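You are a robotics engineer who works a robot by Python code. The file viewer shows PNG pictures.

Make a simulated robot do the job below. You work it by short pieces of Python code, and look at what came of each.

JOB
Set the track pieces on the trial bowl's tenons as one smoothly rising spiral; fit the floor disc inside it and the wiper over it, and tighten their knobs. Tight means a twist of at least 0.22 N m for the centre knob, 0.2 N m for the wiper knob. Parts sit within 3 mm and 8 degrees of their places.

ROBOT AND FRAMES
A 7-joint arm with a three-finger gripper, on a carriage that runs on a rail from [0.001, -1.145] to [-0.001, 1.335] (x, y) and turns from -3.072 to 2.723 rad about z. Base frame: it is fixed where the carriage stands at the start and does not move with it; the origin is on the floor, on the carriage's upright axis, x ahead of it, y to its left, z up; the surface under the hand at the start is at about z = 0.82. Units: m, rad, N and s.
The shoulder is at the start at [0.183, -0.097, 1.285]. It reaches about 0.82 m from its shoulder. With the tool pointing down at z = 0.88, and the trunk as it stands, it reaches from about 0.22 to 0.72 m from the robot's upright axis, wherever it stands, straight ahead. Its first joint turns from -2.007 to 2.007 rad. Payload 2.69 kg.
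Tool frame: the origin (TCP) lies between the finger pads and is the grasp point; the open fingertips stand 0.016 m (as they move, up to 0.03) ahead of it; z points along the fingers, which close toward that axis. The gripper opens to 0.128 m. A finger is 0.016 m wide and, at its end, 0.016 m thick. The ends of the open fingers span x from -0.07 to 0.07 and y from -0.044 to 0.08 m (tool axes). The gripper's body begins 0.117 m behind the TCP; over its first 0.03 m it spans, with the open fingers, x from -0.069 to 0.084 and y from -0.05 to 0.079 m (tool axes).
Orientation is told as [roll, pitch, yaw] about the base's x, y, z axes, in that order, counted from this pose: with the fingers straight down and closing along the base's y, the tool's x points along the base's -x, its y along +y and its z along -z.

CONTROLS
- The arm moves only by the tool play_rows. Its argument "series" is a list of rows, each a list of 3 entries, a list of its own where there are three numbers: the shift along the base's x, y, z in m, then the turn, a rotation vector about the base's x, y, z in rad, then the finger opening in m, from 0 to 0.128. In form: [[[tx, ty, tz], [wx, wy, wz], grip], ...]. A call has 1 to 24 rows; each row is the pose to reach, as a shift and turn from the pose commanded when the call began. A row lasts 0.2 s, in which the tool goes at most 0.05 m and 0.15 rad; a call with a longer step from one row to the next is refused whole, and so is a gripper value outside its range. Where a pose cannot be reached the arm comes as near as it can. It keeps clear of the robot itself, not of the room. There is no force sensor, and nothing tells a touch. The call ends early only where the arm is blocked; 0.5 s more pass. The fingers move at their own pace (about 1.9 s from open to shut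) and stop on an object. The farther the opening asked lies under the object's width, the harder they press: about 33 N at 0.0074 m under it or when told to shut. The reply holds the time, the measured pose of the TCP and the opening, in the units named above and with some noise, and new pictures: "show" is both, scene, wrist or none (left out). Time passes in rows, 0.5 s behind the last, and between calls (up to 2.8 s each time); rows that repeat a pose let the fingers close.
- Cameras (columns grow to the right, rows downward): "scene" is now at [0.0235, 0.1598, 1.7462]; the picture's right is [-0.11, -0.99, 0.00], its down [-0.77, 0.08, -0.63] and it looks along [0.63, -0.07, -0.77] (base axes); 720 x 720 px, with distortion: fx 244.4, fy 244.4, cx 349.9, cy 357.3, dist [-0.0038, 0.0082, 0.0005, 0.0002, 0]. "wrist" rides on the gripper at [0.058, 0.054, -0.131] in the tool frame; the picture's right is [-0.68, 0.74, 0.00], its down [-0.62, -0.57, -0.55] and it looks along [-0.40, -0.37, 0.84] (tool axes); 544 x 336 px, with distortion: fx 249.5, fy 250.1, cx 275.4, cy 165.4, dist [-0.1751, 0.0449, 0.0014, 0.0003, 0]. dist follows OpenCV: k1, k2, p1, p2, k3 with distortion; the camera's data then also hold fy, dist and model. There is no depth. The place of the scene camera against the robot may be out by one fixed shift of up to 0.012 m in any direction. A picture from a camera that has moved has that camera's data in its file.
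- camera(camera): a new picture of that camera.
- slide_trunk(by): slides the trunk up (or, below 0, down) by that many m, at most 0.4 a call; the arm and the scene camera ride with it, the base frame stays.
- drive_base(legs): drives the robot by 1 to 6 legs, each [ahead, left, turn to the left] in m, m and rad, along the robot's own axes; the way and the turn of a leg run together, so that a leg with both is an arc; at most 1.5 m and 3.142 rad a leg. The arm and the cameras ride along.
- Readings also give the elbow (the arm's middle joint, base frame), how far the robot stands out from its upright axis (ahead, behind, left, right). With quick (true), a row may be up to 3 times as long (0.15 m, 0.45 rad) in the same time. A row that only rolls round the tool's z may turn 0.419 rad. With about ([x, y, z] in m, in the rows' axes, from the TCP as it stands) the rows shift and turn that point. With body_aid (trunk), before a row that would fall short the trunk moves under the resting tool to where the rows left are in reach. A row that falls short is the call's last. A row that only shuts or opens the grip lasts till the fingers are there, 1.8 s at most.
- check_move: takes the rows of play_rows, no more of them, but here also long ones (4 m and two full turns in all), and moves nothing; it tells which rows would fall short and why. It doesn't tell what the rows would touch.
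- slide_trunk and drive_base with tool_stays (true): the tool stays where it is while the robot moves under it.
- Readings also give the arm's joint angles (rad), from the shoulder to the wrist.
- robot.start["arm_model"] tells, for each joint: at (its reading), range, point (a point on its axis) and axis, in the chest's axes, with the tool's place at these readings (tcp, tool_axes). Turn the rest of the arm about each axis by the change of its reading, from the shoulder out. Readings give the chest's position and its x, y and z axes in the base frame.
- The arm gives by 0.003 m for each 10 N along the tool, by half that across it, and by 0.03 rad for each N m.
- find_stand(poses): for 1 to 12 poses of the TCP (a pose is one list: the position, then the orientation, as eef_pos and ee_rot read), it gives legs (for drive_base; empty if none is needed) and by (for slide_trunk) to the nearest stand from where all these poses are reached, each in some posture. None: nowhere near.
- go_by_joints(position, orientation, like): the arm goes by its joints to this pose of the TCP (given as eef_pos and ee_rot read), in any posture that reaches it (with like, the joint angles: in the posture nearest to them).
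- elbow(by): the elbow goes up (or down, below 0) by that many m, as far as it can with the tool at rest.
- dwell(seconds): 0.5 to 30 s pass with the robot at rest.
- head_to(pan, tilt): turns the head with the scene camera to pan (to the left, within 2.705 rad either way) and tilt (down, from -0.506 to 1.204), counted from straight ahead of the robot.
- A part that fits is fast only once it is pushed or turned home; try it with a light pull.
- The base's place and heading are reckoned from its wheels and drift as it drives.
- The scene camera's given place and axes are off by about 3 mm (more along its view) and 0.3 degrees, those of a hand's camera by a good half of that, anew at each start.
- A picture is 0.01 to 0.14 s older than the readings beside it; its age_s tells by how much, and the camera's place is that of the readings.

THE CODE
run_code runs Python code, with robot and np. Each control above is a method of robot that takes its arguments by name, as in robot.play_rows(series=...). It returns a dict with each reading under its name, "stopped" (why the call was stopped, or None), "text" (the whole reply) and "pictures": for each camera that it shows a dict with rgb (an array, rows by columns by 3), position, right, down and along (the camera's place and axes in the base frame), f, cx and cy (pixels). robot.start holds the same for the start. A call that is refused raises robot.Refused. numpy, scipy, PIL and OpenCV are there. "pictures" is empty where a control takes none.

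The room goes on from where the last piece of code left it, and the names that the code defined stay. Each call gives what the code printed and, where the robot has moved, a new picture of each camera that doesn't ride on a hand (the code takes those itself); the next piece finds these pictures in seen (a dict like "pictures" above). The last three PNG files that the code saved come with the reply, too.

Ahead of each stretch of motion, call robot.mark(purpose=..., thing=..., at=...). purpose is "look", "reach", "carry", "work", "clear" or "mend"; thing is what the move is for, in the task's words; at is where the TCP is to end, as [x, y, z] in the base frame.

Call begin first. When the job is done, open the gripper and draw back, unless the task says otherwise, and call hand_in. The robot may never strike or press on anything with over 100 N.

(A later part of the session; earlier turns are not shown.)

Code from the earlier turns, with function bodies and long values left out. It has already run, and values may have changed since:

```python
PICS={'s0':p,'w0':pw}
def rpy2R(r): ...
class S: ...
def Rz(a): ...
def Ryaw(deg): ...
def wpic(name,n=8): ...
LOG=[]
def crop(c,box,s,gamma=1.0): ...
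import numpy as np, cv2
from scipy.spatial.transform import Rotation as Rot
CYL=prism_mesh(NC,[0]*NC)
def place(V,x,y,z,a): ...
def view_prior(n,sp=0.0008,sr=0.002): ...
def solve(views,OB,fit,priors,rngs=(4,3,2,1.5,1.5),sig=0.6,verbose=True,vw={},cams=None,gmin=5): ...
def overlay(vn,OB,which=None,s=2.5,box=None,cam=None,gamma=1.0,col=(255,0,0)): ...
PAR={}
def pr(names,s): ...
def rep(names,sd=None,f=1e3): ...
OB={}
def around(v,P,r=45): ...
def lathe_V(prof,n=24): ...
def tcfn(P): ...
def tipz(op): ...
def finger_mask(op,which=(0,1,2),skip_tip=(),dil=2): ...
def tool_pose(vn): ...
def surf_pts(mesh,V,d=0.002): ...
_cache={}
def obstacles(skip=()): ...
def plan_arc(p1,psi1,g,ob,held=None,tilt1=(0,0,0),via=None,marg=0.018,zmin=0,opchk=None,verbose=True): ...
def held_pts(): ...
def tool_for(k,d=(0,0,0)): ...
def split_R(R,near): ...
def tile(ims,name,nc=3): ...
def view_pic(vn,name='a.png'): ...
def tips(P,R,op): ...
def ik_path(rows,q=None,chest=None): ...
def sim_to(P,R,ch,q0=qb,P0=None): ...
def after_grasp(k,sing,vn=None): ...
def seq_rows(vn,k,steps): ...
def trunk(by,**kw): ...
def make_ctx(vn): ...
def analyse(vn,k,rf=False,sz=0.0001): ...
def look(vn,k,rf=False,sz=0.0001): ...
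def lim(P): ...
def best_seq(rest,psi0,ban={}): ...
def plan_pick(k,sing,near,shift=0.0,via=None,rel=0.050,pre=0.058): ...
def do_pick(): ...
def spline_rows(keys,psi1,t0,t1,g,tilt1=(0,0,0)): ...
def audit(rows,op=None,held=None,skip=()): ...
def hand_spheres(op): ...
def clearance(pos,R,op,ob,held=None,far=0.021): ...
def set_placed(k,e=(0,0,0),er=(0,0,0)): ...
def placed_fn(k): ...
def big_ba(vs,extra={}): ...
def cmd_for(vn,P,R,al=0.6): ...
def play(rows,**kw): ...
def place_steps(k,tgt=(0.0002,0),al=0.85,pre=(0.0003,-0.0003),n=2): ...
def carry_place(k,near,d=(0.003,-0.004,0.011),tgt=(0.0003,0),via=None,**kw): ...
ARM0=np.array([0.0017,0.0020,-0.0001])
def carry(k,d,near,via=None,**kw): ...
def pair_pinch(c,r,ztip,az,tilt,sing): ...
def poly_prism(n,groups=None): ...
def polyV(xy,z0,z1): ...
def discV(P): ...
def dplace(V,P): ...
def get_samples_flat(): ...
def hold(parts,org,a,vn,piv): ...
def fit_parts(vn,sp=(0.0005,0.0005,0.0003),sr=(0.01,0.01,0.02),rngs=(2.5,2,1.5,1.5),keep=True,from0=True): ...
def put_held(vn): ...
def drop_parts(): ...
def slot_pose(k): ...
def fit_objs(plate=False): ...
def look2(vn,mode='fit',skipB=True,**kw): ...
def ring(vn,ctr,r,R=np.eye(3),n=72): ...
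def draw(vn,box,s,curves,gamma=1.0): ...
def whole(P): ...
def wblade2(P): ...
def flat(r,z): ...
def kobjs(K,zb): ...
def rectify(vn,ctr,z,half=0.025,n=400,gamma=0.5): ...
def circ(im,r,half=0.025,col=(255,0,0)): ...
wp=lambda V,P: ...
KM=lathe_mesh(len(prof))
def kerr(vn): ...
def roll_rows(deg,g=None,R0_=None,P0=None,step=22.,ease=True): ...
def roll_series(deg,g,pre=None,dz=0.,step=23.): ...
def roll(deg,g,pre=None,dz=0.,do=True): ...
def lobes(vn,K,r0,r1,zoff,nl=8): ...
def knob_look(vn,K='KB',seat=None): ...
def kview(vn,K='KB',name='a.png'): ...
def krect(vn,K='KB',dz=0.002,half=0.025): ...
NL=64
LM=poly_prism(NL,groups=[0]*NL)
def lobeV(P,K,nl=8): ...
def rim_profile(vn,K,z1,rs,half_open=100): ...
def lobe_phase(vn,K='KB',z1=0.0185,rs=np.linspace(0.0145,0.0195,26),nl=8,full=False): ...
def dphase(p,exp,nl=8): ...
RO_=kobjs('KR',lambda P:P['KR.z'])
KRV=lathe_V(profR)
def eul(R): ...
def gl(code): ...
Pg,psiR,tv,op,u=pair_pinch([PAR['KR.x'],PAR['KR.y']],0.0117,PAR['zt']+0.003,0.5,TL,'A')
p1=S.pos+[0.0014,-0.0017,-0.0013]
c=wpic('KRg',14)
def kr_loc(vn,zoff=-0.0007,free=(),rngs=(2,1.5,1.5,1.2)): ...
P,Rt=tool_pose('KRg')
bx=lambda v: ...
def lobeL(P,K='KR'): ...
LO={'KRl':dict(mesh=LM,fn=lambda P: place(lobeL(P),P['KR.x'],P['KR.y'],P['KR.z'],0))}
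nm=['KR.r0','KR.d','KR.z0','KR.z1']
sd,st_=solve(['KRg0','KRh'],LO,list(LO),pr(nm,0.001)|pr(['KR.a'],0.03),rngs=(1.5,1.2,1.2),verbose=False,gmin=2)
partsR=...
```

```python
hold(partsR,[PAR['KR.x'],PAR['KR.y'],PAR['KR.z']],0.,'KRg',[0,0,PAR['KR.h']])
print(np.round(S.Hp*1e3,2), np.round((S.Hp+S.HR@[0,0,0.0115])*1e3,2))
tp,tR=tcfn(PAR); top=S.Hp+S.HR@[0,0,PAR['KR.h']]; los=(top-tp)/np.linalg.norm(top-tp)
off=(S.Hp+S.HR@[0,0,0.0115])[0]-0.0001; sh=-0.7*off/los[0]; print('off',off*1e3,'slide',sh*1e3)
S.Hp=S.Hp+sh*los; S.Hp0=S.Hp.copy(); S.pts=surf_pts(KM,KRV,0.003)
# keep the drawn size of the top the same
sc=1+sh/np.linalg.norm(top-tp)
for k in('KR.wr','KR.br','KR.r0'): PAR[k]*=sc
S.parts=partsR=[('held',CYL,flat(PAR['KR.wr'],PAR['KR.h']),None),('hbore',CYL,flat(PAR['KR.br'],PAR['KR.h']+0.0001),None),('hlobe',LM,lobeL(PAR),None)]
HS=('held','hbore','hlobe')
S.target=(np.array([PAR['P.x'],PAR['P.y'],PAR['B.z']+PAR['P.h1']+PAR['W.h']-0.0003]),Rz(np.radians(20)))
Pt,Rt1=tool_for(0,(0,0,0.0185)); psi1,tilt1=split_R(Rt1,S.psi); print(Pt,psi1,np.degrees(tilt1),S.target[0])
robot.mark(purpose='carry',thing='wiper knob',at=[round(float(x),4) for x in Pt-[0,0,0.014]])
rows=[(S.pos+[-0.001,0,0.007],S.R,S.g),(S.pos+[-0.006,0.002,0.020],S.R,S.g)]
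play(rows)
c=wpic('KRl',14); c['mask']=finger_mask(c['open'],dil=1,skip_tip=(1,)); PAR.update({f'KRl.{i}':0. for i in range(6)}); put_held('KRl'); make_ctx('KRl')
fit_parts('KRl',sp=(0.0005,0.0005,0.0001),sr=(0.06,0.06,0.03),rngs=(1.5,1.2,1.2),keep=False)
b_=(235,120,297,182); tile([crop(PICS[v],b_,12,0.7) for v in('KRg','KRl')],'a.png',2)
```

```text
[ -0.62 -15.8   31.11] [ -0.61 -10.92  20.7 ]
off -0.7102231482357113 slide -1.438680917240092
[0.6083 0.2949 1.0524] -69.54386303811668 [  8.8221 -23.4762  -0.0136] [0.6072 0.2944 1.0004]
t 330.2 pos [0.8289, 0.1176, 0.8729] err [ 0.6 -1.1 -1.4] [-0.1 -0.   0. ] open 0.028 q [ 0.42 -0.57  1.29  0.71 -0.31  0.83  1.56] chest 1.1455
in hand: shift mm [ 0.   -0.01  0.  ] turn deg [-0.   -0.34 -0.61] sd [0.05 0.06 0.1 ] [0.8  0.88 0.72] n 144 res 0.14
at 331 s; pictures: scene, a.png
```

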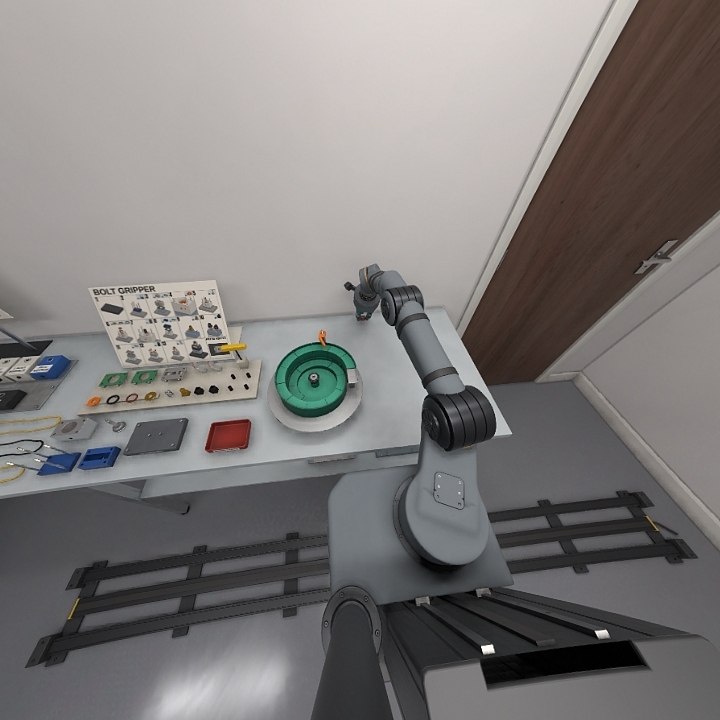

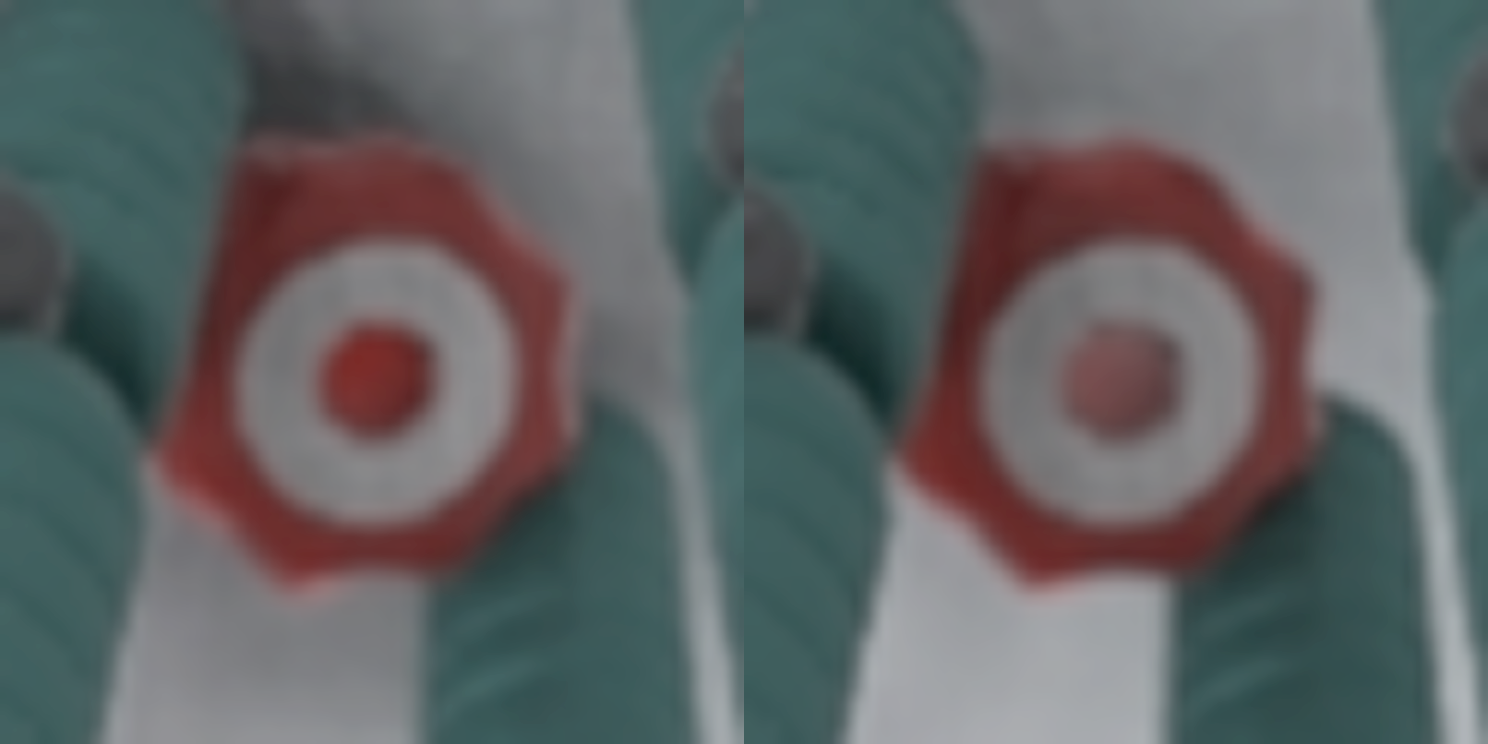

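```python
Pt,Rt1=tool_for(0,(0,0,0.020)); psi1,tilt1=split_R(Rt1,S.psi)
rows=plan_arc(Pt-ARM0,psi1,S.g,obstacles(HS),held_pts(),tilt1,opchk=0.028)
print(np.round([r[0] for r in rows],3)); print([round(float(np.degrees(np.arccos((r[1]@S.HR)[2,2]))),1) for r in rows])
if audit(rows,0.028,held_pts(),skip=HS):
    print(np.round(ik_path(rows)[[0,-1]],2))
    play(rows); S.psi=psi1
    e=look2('KRa','check',sr=(0.06,0.06,0.03),rngs=(1.5,1.2,1.2)); kerr('KRa')
    view_pic('KRa')
```

```text
plan: rows 11 zc 1.069 t1 0 lead 1 start clr 21.0 hand- end clr 6.5 held-pstud
[[0.821 0.125 0.885]
 [0.798 0.142 0.915]
 [0.77  0.164 0.947]
 [0.742 0.186 0.98 ]
 [0.714 0.208 1.012]
 [0.686 0.23  1.045]
 [0.658 0.252 1.066]
 [0.63  0.274 1.069]
 [0.611 0.289 1.067]
 [0.607 0.293 1.058]
 [0.607 0.293 1.054]]
[0.1, 0.3, 0.4, 0.4, 0.4, 0.4, 0.3, 0.2, 0.0, 0.0, 0.0]
21 21 21 21 21 21 21 21 19-pstud 10-pstud 6-pstud | step 0.048 0.044 | 11 every row is in reach
[[ 0.47 -0.64  1.24  0.77 -0.32  0.82  1.58  0.  ]
 [ 0.76 -1.43  0.56  1.43 -0.42  0.87  1.78  0.  ]]
t 336.3 pos [0.6064, 0.2932, 1.0542] err [-0.2  0.3  0.2] [-0.1 -0.   0.2] open 0.028 q [ 0.72 -1.4   0.55  1.44 -0.42  0.86  1.77] chest 1.142
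KRa cam n 1012 res 0.14 sd mm [0.25 0.27 0.16] ; KRa true-cmd mm [ 1.37  1.73 -0.27] deg [ 0.07 -0.08  0.09]  eef-true [-1.6 -1.5  0.5]
in hand: shift mm [-0.09  0.06  0.34] turn deg [-0.68 -0.82 -0.12] sd [0.05 0.2  0.55] [0.87 0.89 0.73] n 144 res 0.18
piece vs slot (out, ccw, up) mm [-0.35 -0.12 19.83] deg [ 0.04 -0.1   0.09]
knob bottom vs seat (x,y,z) mm [-0.28 -0.23 19.83] lean deg [-0.08 -0.07]
at 337 s; pictures: scene, a.png
```

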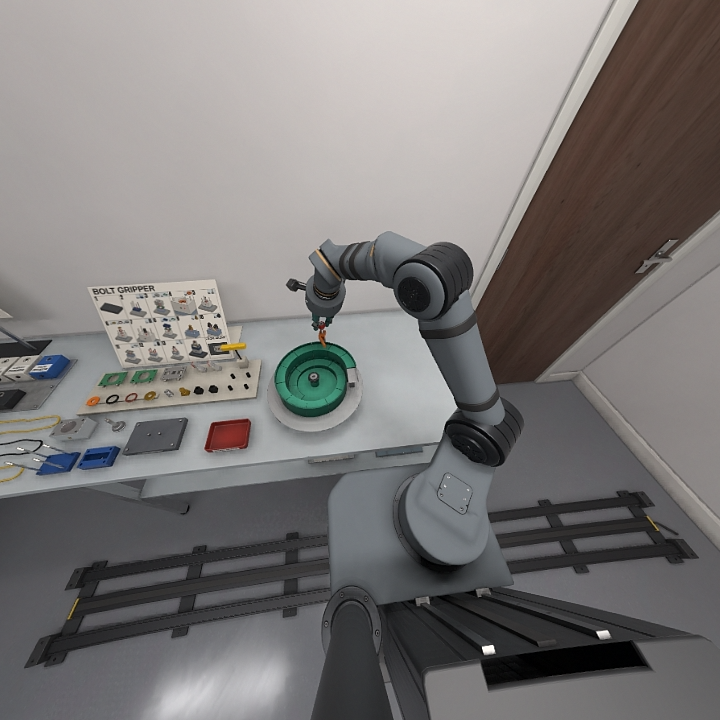

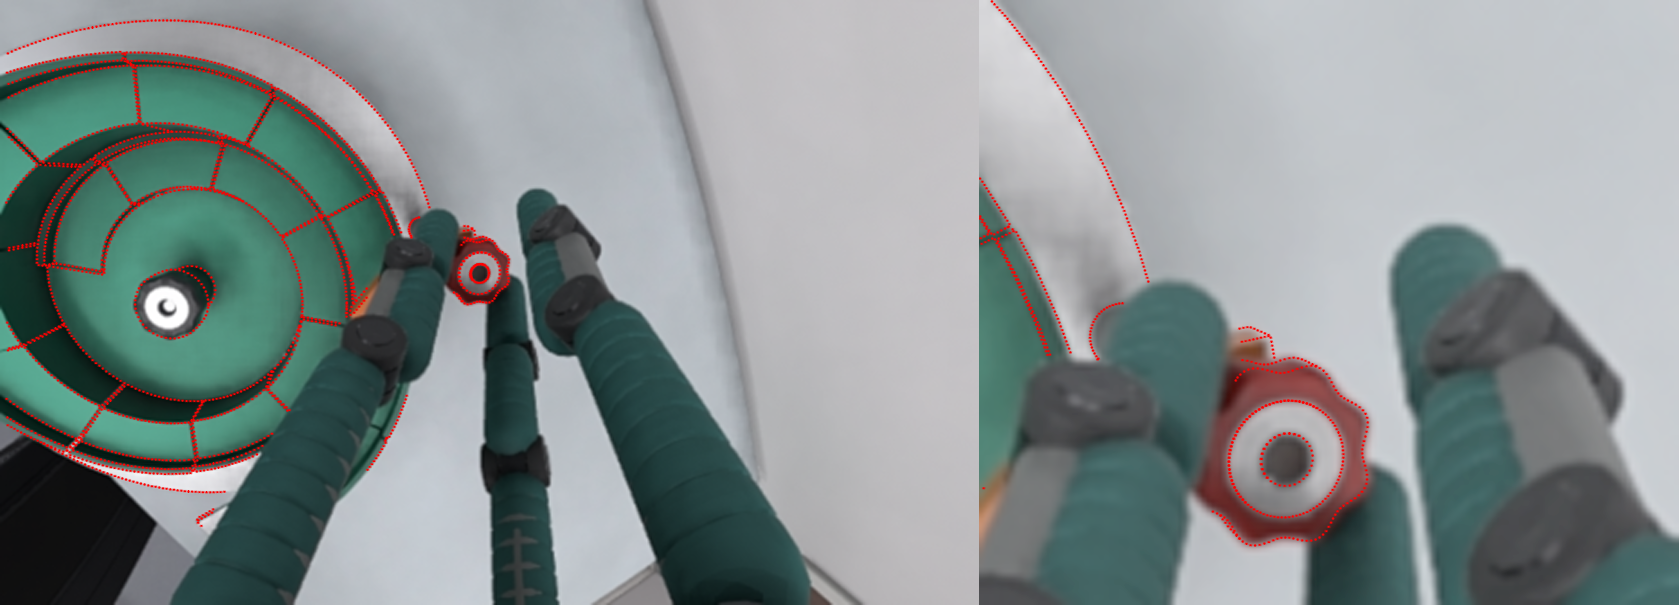

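```python
play(seq_rows(S.vn,0,[((0,0,0.0156),2,1.0)]))
e=look2('KRb','check',sr=(0.06,0.06,0.03),rngs=(1.5,1.2,1.2)); kerr('KRb')
```

```text
t 339.9 pos [0.6073, 0.2936, 1.0501] err [0.4 0.4 0.3] [ 0.1 -0.1  0.4] open 0.028 q [ 0.72 -1.4   0.55  1.45 -0.42  0.85  1.78] chest 1.142
KRb cam n 983 res 0.14 sd mm [0.24 0.25 0.16] ; KRb true-cmd mm [2.29 1.44 0.05] deg [ 0.16 -0.15  0.24]  eef-true [-1.9 -1.1  0.3]
in hand: shift mm [-0.1   0.1   0.46] turn deg [-0.32 -0.87  0.02] sd [0.05 0.2  0.54] [0.84 0.85 0.71] n 145 res 0.16
piece vs slot (out, ccw, up) mm [ 0.83 -0.55 15.92] deg [ 0.07 -0.09  0.14]
knob bottom vs seat (x,y,z) mm [ 0.97 -0.23 15.92] lean deg [-0.06 -0.09]
at 341 s; pictures: scene
```

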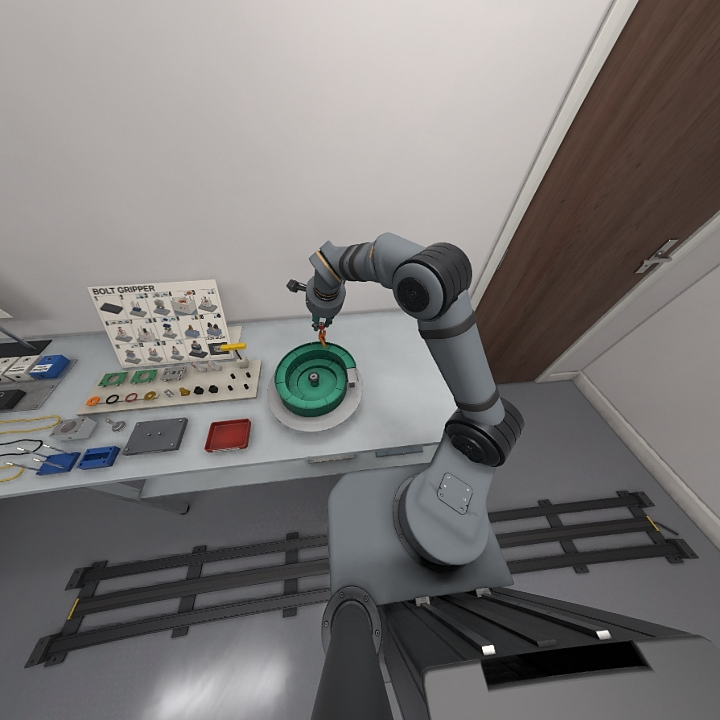

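```python
play([(S.pos+[-0.0008,0.0002,-0.0010],S.R,S.g)])
e=look2('KRc','check',sr=(0.06,0.06,0.03),rngs=(1.5,1.2,1.2)); kerr('KRc')
```

```text
t 343.5 pos [0.6052, 0.2941, 1.0489] err [-0.9  0.7  0.1] [ 0.1 -0.2  0.4] open 0.028 q [ 0.73 -1.4   0.55  1.45 -0.42  0.84  1.78] chest 1.142
KRc cam n 1023 res 0.14 sd mm [0.24 0.25 0.16] ; KRc true-cmd mm [ 1.54  1.6  -0.28] deg [ 0.11 -0.22  0.25]  eef-true [-2.5 -0.9  0.4]
in hand: shift mm [-0.09  0.04  0.29] turn deg [-0.67 -0.89 -0.23] sd [0.05 0.2  0.54] [0.84 0.87 0.72] n 145 res 0.15
piece vs slot (out, ccw, up) mm [-0.48  0.28 14.58] deg [-0.01 -0.14  0.16]
knob bottom vs seat (x,y,z) mm [-0.55  0.09 14.58] lean deg [-0.14 -0.04]
at 344 s; pictures: scene
```

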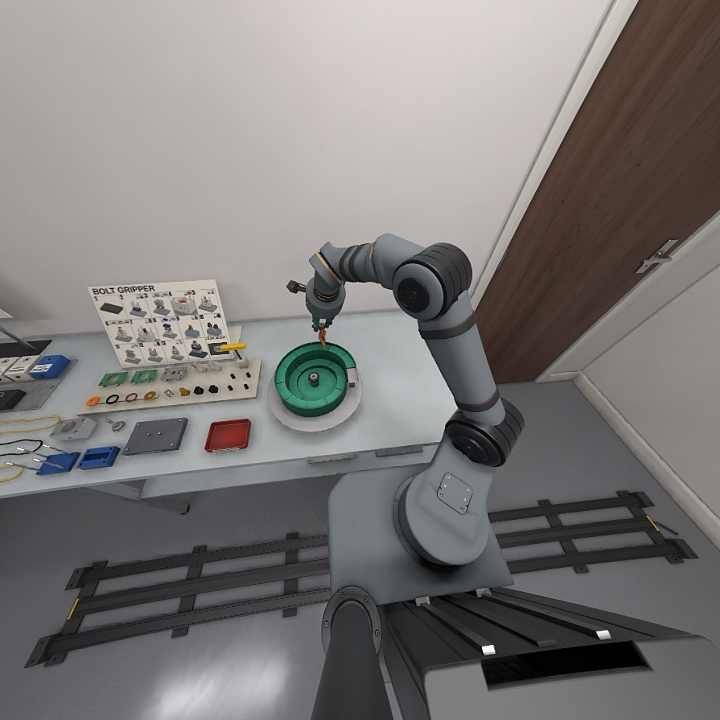

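```python
play([(S.pos+[0.0004,0,-0.0012],S.R,S.g),(S.pos+[0.0004,0,-0.0036],S.R,S.g)])
e=look2('KRd','check',sr=(0.06,0.06,0.03),rngs=(2,1.5,1.2)); kerr('KRd')
tile([crop(PICS[v],b_,12,0.7) for v in('KRc','KRd')],'a.png',2)
```

```text
t 347.2 pos [0.6062, 0.2941, 1.0451] err [-0.3  0.7 -0.1] [-0.  -0.1  0.3] open 0.028 q [ 0.73 -1.4   0.56  1.46 -0.42  0.83  1.79] chest 1.142
KRd cam n 1029 res 0.13 sd mm [0.24 0.24 0.15] ; KRd true-cmd mm [ 1.23  1.53 -0.37] deg [ 0.1  -0.15  0.24]  eef-true [-1.6 -0.8  0.3]
in hand: shift mm [-0.1   0.07  0.42] turn deg [-0.19 -0.86 -0.18] sd [0.05 0.2  0.54] [0.84 0.85 0.71] n 144 res 0.15
piece vs slot (out, ccw, up) mm [-0.46  0.19 10.9 ] deg [ 0.01 -0.07  0.15]
knob bottom vs seat (x,y,z) mm [-0.5   0.02 10.9 ] lean deg [-0.07 -0.03]
at 348 s; pictures: scene, a.png
```

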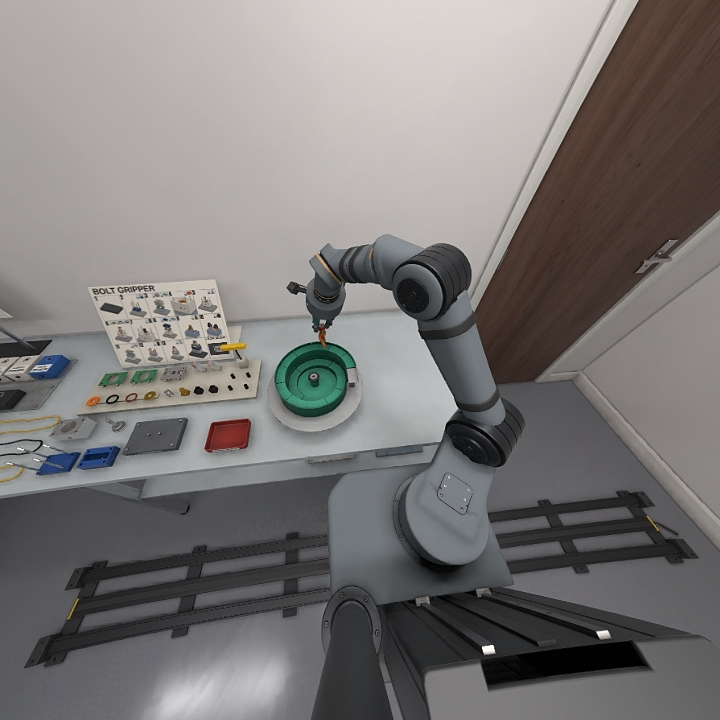

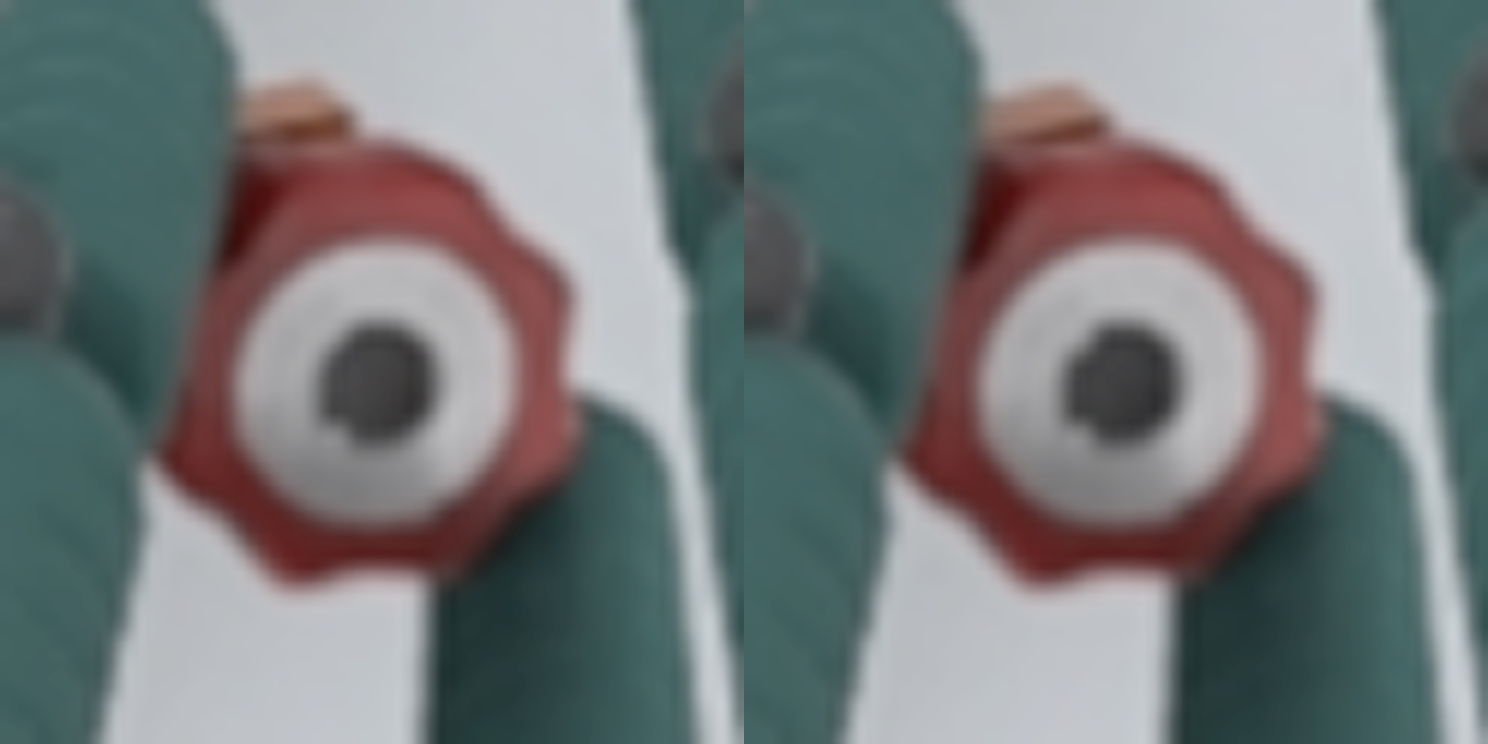

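```python
play([(S.pos+[0.0003,0,-0.0025],S.R,S.g),(S.pos+[0.0003,0,-0.0052],S.R,S.g)])
e=look2('KRe','check',sr=(0.06,0.06,0.03),rngs=(2,1.5,1.2)); kerr('KRe')
tile([crop(PICS[v],b_,12,0.7) for v in('KRd','KRe')],'a.png',2)
```

```text
t 350.8 pos [0.6063, 0.294, 1.0397] err [-0.5  0.6 -0.3] [-0.  -0.1  0.3] open 0.028 q [ 0.74 -1.41  0.57  1.46 -0.42  0.82  1.8 ] chest 1.142
KRe cam n 1019 res 0.14 sd mm [0.23 0.24 0.15] ; KRe true-cmd mm [ 1.8   1.35 -0.29] deg [ 0.1  -0.14  0.24]  eef-true [-2.3 -0.8  0. ]
in hand: shift mm [-0.08  0.01  0.24] turn deg [-0.82 -0.65 -0.2 ] sd [0.05 0.2  0.54] [0.85 0.82 0.71] n 145 res 0.15
piece vs slot (out, ccw, up) mm [ 0.29 -0.28  5.77] deg [ 0.01 -0.06  0.14]
knob bottom vs seat (x,y,z) mm [ 0.37 -0.16  5.77] lean deg [-0.06 -0.03]
at 352 s; pictures: scene, a.png
```

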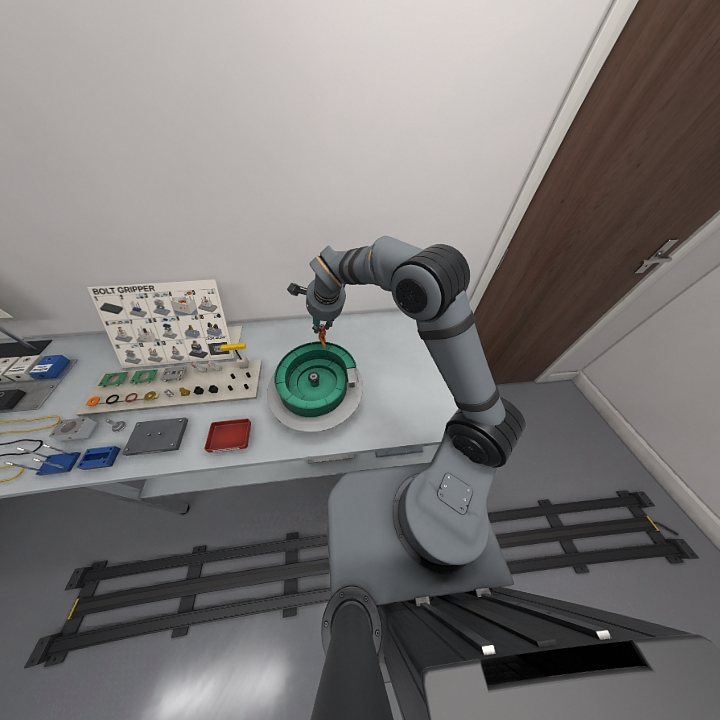

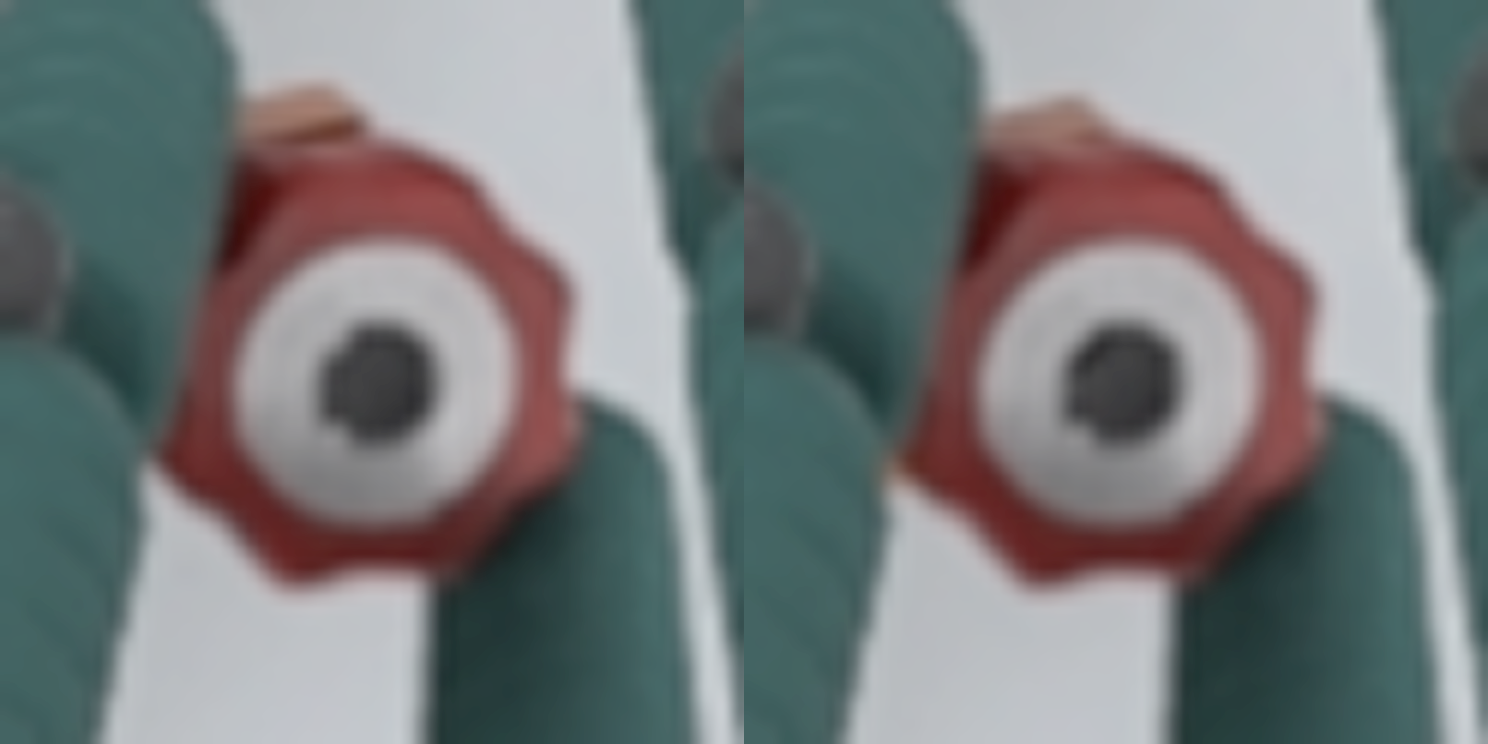

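```python
play([(S.pos+[-0.0002,0,-0.0016],S.R,S.g),(S.pos+[-0.0002,0,-0.0032],S.R,S.g)])
e=look2('KRf','check',sr=(0.06,0.06,0.03),rngs=(2,1.5,1.2)); kerr('KRf')
tile([crop(PICS[v],b_,12,0.7) for v in('KRe','KRf')],'a.png',2)
```

```text
t 354.4 pos [0.6071, 0.2937, 1.0392] err [0.5 0.3 2.4] [-0.2 -0.1  0.3] open 0.028 q [ 0.74 -1.41  0.57  1.46 -0.42  0.81  1.8 ] chest 1.1421
KRf cam n 1025 res 0.13 sd mm [0.23 0.23 0.15] ; KRf true-cmd mm [1.59 1.27 2.07] deg [ 0.   -0.24  0.28]  eef-true [-1.1 -1.   0.4]
in hand: shift mm [-0.07  0.01  0.07] turn deg [-0.64 -0.7  -0.03] sd [0.05 0.2  0.55] [0.88 0.86 0.74] n 145 res 0.15
piece vs slot (out, ccw, up) mm [-0.09 -0.29  4.94] deg [-0.12 -0.12  0.19]
knob bottom vs seat (x,y,z) mm [ 0.02 -0.3   4.94] lean deg [-0.16  0.07]
at 355 s; pictures: scene, a.png
```

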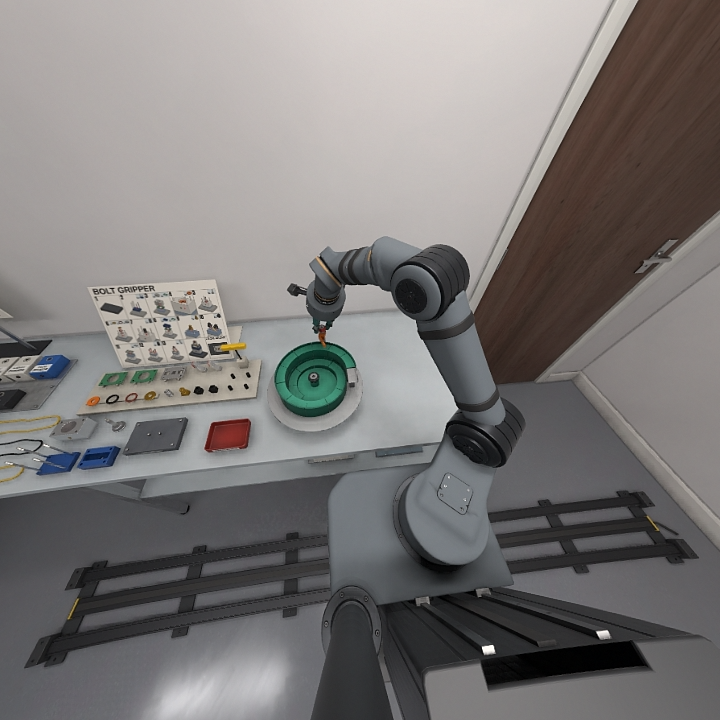

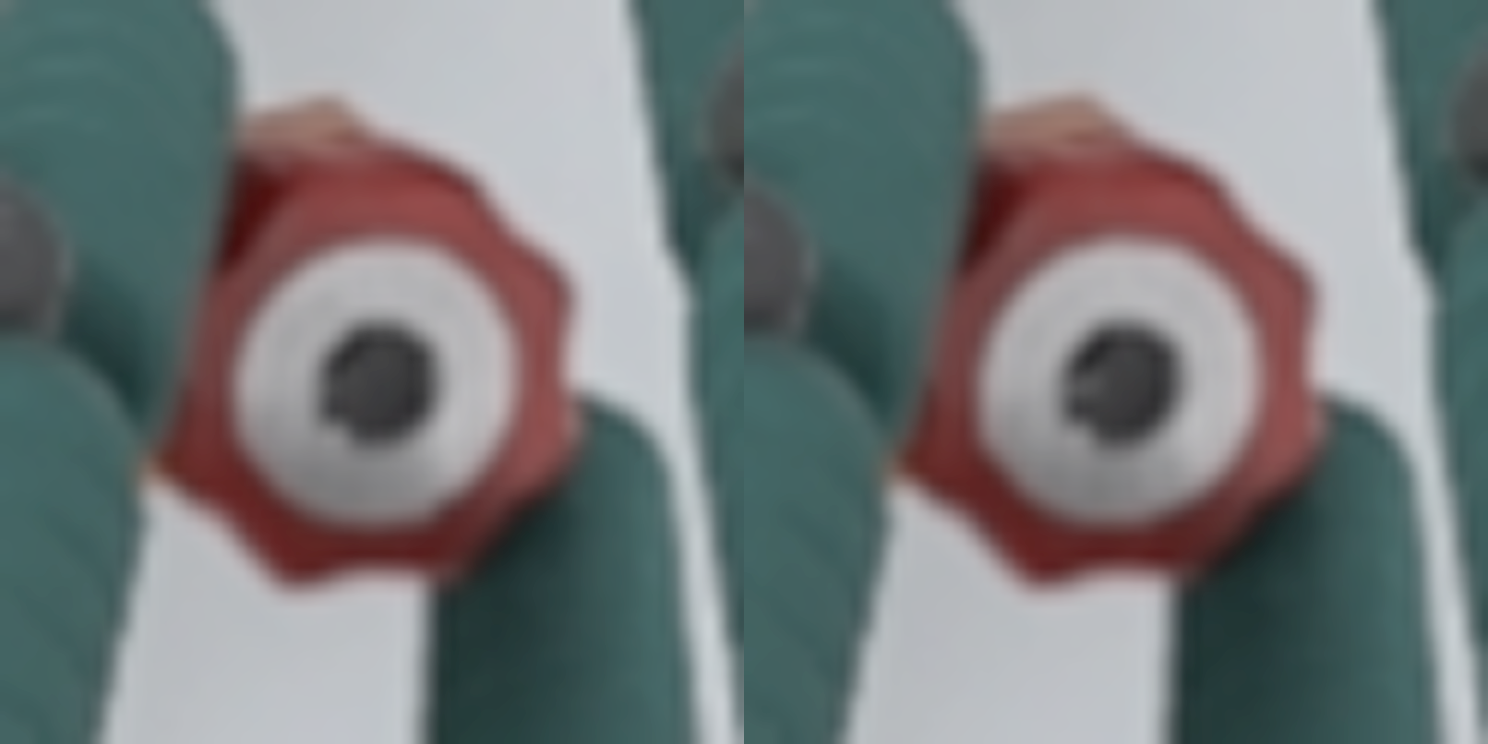

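```python
drop_parts()
PAR['KR.x'],PAR['KR.y'],PAR['KR.z']=PAR['P.x'],PAR['P.y'],S.target[0][2]+0.0049
profR=[(0.008,0),(0.008,0.0085),(0.0129,0.0085),(0.0129,0.0175),(0.0105,PAR['KR.h']-0.0002)]; KRV=lathe_V(profR)
OB['KR']=dict(mesh=KM,fn=lambda P: place(KRV,P['KR.x'],P['KR.y'],P['KR.z'],0),since=len(PICS))
_cache.clear()
wtop=S.target[0][2]; eA=np.array([0.0014,0.0019,-0.0002])
Pu=np.array([PAR['P.x'],PAR['P.y'],wtop+0.0035+tipz(0.036)+0.001])-eA
psiU=S.psi+20; Ru=Ryaw(psiU)
rv=Rot.from_matrix(Ru@S.R.T).as_rotvec(); p0=S.pos+[0,0,0.002]
rows=[(p0,S.R.copy(),0.040)]
for f in (0.2,0.46,0.73,1.0):
    R_=Rot.from_rotvec(rv*f).as_matrix()@S.R
    # the point between the finger tips moves on a straight line
    a0=p0+S.R@[0,0,0.02]; a1=Pu+Ru@[0,0,0.02]; rows.append((a0+(a1-a0)*f-R_@[0,0,0.02]+[0,0,0.001*np.sin(np.pi*f)],R_,0.040 if f<1 else 0.036))
audit(rows); q_=ik_path(rows)[-1]; print(np.round(q_,2),np.round([r[0] for r in rows],4))
print([np.round((tips(r[0]+eA,r[1],r[2])[:,2]-wtop)*1e3,1) for r in rows])
print([clearance(Pu+eA,Ryaw(a),0.036,obstacles()) for a in range(0,120,20)], [clearance(Pu+eA,Ryaw(a),0.036,obstacles(('KR',))) for a in range(0,120,20)])
```

```text
3-KR 3-KR 4-KR 3-wblade 3-wblade | step 0.002 0.151 | 5 every row is in reach
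[ 0.26 -0.79  0.75  1.02 -0.49  1.63  0.91  0.  ] [[0.6066 0.2934 1.0388]
 [0.6065 0.293  1.0388]
 [0.6063 0.2926 1.0383]
 [0.6061 0.2925 1.0368]
 [0.6058 0.2925 1.0346]]
[array([22.1,  4.4,  4.4]), array([18.9,  4.8,  4.3]), array([14.4,  5. ,  4.1]), array([9. , 4.5, 3.7]), array([3.5, 3.5, 3.5])]
[(0.005100381673829202, 'hand-KR'), (0.005197067340285218, 'hand-KR'), (0.004457138293529795, 'hand-wblock'), (0.0029513563782702368, 'hand-wblade'), (0.002739993464092179, 'hand-wblade'), (0.004334037484700485, 'hand-wblock')] [(0.005659401244631927, 'hand-wblock'), (0.0077038346910827706, 'hand-wblock'), (0.004457138293529795, 'hand-wblock'), (0.0029513563782702368, 'hand-wblade'), (0.002739993464092179, 'hand-wblade'), (0.004334037484700485, 'hand-wblock')]
at 357 s; pictures: scene
```

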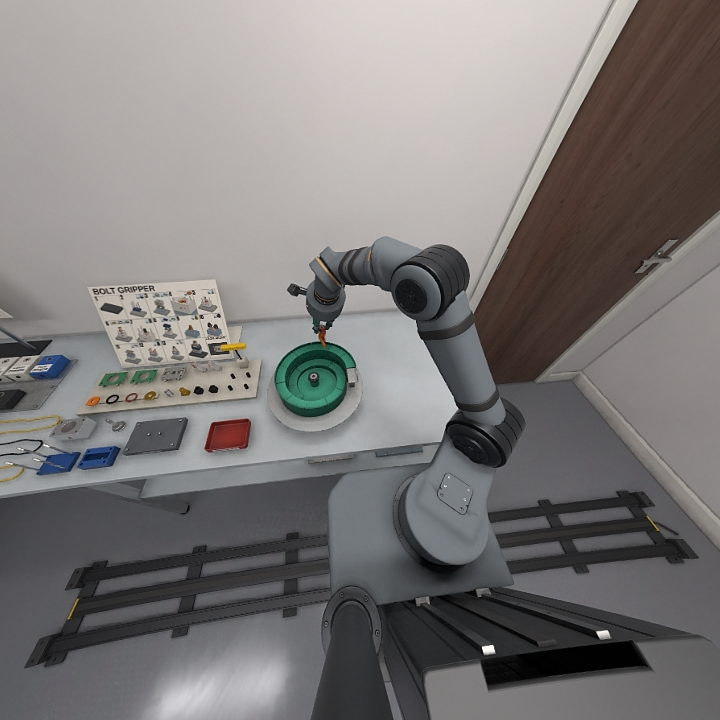

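```python
Pu=np.array([PAR['P.x'],PAR['P.y'],wtop+0.005+tipz(0.036)+0.001])-eA
psiU=S.psi+30; Ru=Ryaw(psiU); rv=Rot.from_matrix(Ru@S.R.T).as_rotvec(); p0=S.pos+[0,0,0.002]
rows=[(p0,S.R.copy(),0.041)]
for f in (0.1,0.3,0.5,0.7,0.9,1.0):
    R_=Rot.from_rotvec(rv*f).as_matrix()@S.R
    a0=p0+S.R@[0,0,0.02]; a1=Pu+Ru@[0,0,0.02]; rows.append((a0+(a1-a0)*f-R_@[0,0,0.02]+[0,0,0.0015*np.sin(np.pi*f)],R_,0.041 if f<0.85 else 0.036))
rows=[rows[0],rows[0]]+rows[1:]
if audit(rows):
    robot.mark(purpose='reach',thing='wiper knob',at=[round(float(x),4) for x in Pu+eA])
    play(rows); S.psi=psiU
    knob_look('KRu','KR'); kview('KRu','KR')
    print('tips above wiper',np.round((tips(*tool_pose('KRu'),0.036)[:,2]-wtop)*1e3,1))
```

```text
3-KR 4-KR 4-KR 4-KR 4-KR 4-wblade 3-KR 4-KR | step 0.002 0.136 | 8 every row is in reach
t 361.5 pos [0.6073, 0.2933, 1.0356] err [ 1.5  0.8 -0.5] [ 0.1  0.1 -0.2] open 0.0358 q [ 0.26 -0.78  0.75  1.03 -0.49  1.63  0.73] chest 1.142
KRu cam n 862 res 0.2 sd mm [0.22 0.23 0.26] ; KRu true-cmd mm [ 1.88  1.03 -1.42] deg [ 0.2   0.19 -0.21]  eef-true [-0.4 -0.3  0.9]
KRu: knob above seat 5.80 +-0.14  tcp-knob [ 0.48 -0.87 28.51] yaw true-cmd -0.21 psi -39.5
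tips above wiper [3.8 3.7 3.9]
at 361 s; pictures: scene, a.png
```

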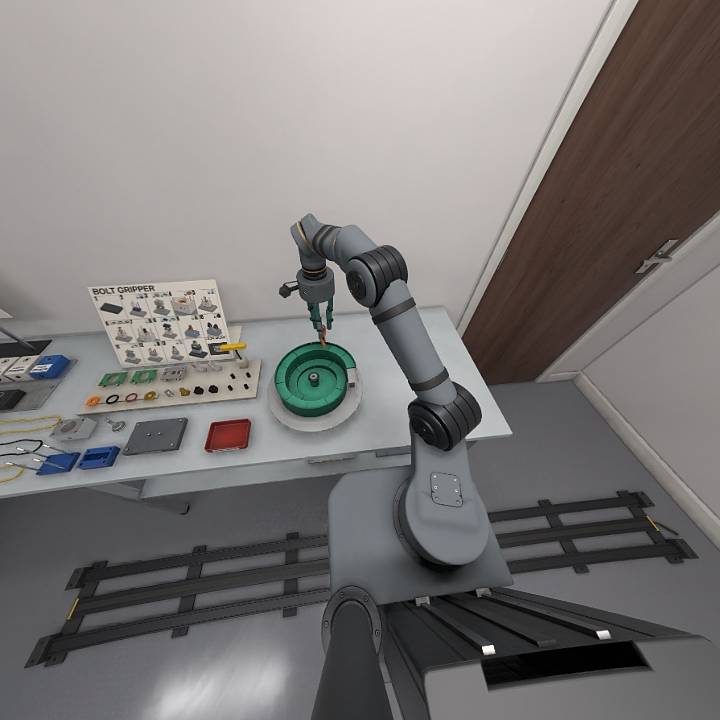

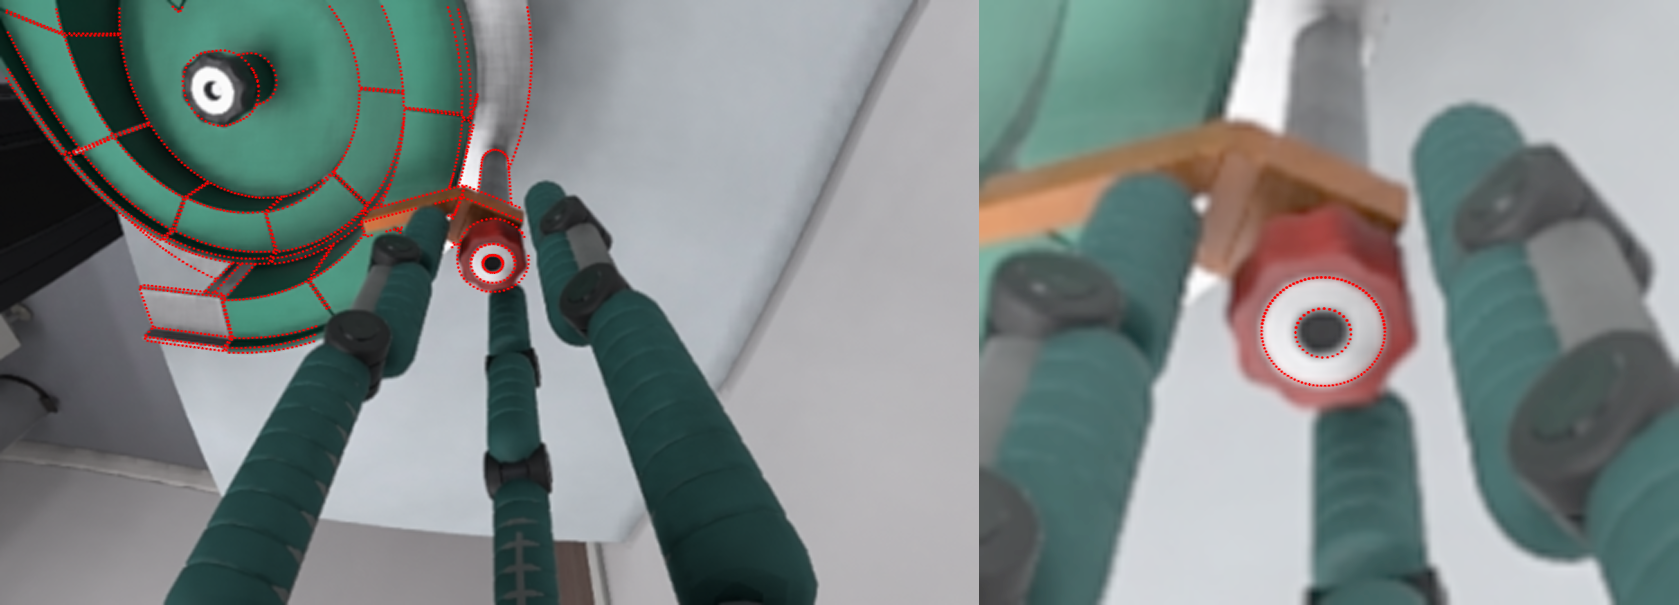

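```python
def roll(deg,g,pre=None,dz=0.,dxy=(0,0),do=True):
    ser=roll_series(deg,g,pre,dz)
    for r_ in ser[(0 if pre is None else 1):]: r_[0]=[float(dxy[0]),float(dxy[1]),dz]
    ck=robot.check_move(series=ser)['text']
    if 'every row' not in ck or not do: print(ck); return False
    r=robot.play_rows(series=ser); S.last=r
    S.R=Rot.from_rotvec(ser[-1][1]).as_matrix()@S.R; S.pos=S.pos+[dxy[0],dxy[1],dz]; S.g=g; S.psi+=deg
    LOG.append((r['time_s'],S.pos.copy(),np.array(r['eef_pos']),r['opening'],r['stopped']))
    if r['stopped']: print('STOPPED',r['text']); raise RuntimeError('stopped')
    e=np.array(r['eef_pos'])-S.pos; er=Rot.from_matrix(rpy2R(r['ee_rot'])@S.R.T).as_rotvec()
    print('t',r['time_s'],'err',np.round(e*1e3,1),np.round(np.degrees(er),2),'open',r['opening'],'q',np.round(r['joint angles'],3)); return True
rsR=np.linspace(0.0098,0.0145,26)
def rlook(vn):
    y=knob_look(vn,'KR'); p=lobe_phase(vn,'KR',z1=0.0175,rs=rsR); P,Rt=tool_pose(vn)
    print('   tips above wiper',np.round((tips(P,Rt,PICS[vn]['open'])[:,2].min()-wtop)*1e3,1)); return y,p
lobe_phase('KRu','KR',z1=0.0175,rs=rsR)
robot.mark(purpose='work',thing='wiper knob',at=[round(float(x),4) for x in Pu+eA])
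if roll(204,0.036,dz=0.001,dxy=(-0.0003,0.0005)):
    y,ph=rlook('KRr0'); kview('KRr0','KR')
```

```text
lobes at 42.4 deg (amp 0.61, r 12.1, n 126, res 0.07)
t 364.0 err [0.8 0.8 0.1] [0.16 0.14 0.1 ] open 0.0358 q [ 0.225 -0.747  0.735  1.052 -0.48   1.62  -2.834]
KRr0 cam n 658 res 0.18 sd mm [0.2  0.22 0.23] ; KRr0 true-cmd mm [ 1.37  2.36 -0.98] deg [0.1  0.21 0.09]  eef-true [-0.6 -1.6  1.1]
KRr0: knob above seat 4.66 +-0.16  tcp-knob [-0.33  0.96 31.08] yaw true-cmd 0.09 psi 164.5
   lobes at 41.6 deg (amp 0.53, r 12.1, n 124, res 0.10)
   tips above wiper 5.1
at 364 s; pictures: scene, a.png
```

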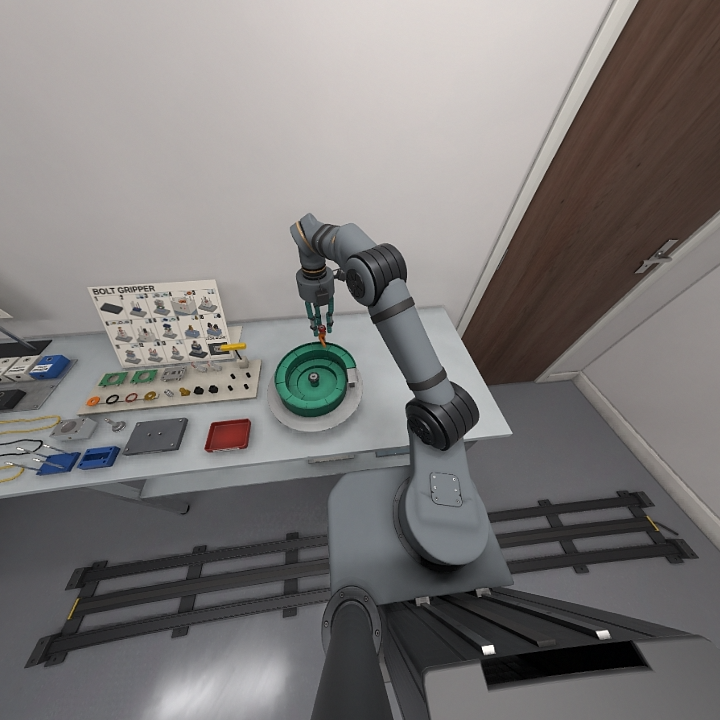

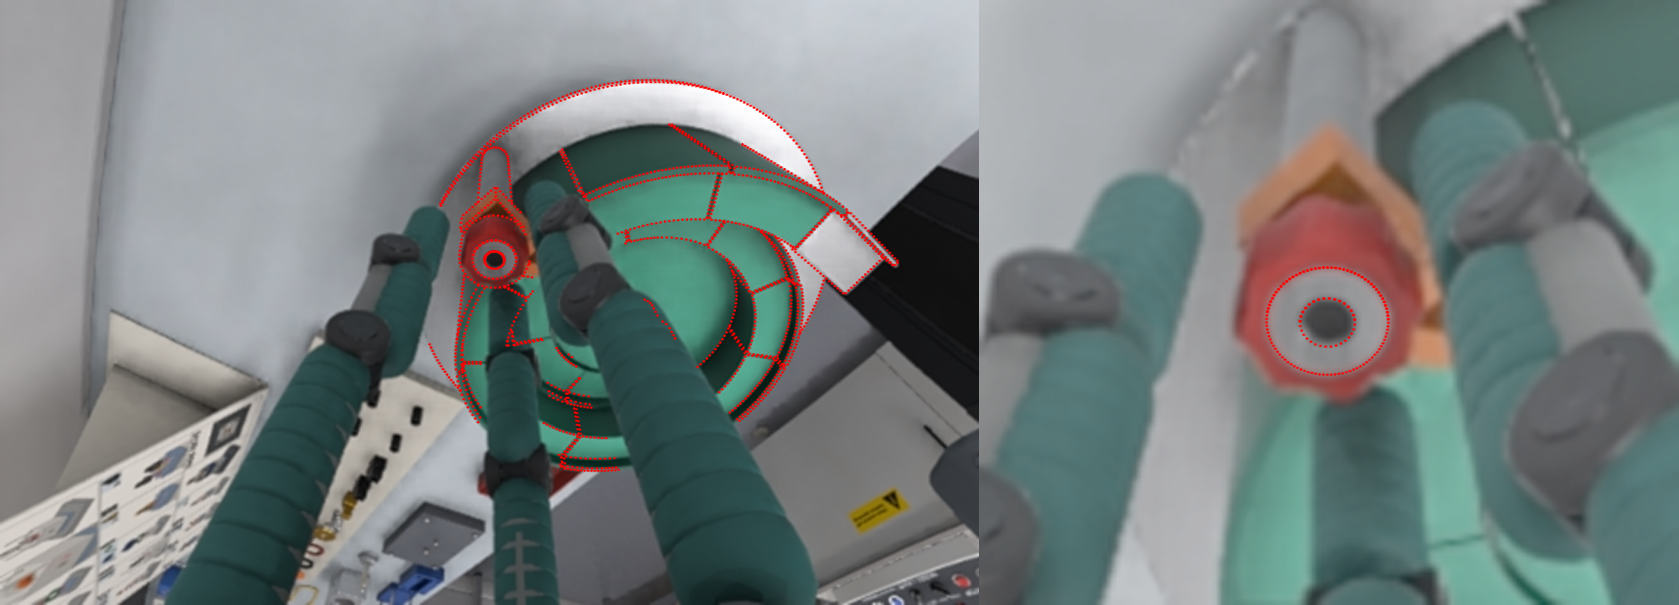

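```python
if roll(-330,0.019,pre=0.019,dz=-0.0018,dxy=(0,-0.0003)):
    y,p=rlook('KRs1'); print('slip',round(dphase(p,ph-330),1)); ph=p; kview('KRs1','KR')
```

```text
t 368.2 err [0.2 0.4 1.1] [-0.17  0.19 -0.16] open 0.0243 q [ 0.291 -0.829  0.773  0.983 -0.501  1.662  2.929]
KRs1 cam n 433 res 0.19 sd mm [0.27 0.27 0.29] ; KRs1 true-cmd mm [ 1.28  1.88 -0.17] deg [-0.14  0.19 -0.19]  eef-true [-1.1 -1.5  1.3]
KRs1: knob above seat 3.79 +-0.15  tcp-knob [-0.42  0.18 30.98] yaw true-cmd -0.19 psi -165.5
   lobes at 26.0 deg (amp 0.36, r 11.5, n 59, res 0.08)
   tips above wiper 5.2
slip -0.6
at 368 s; pictures: scene, a.png
```

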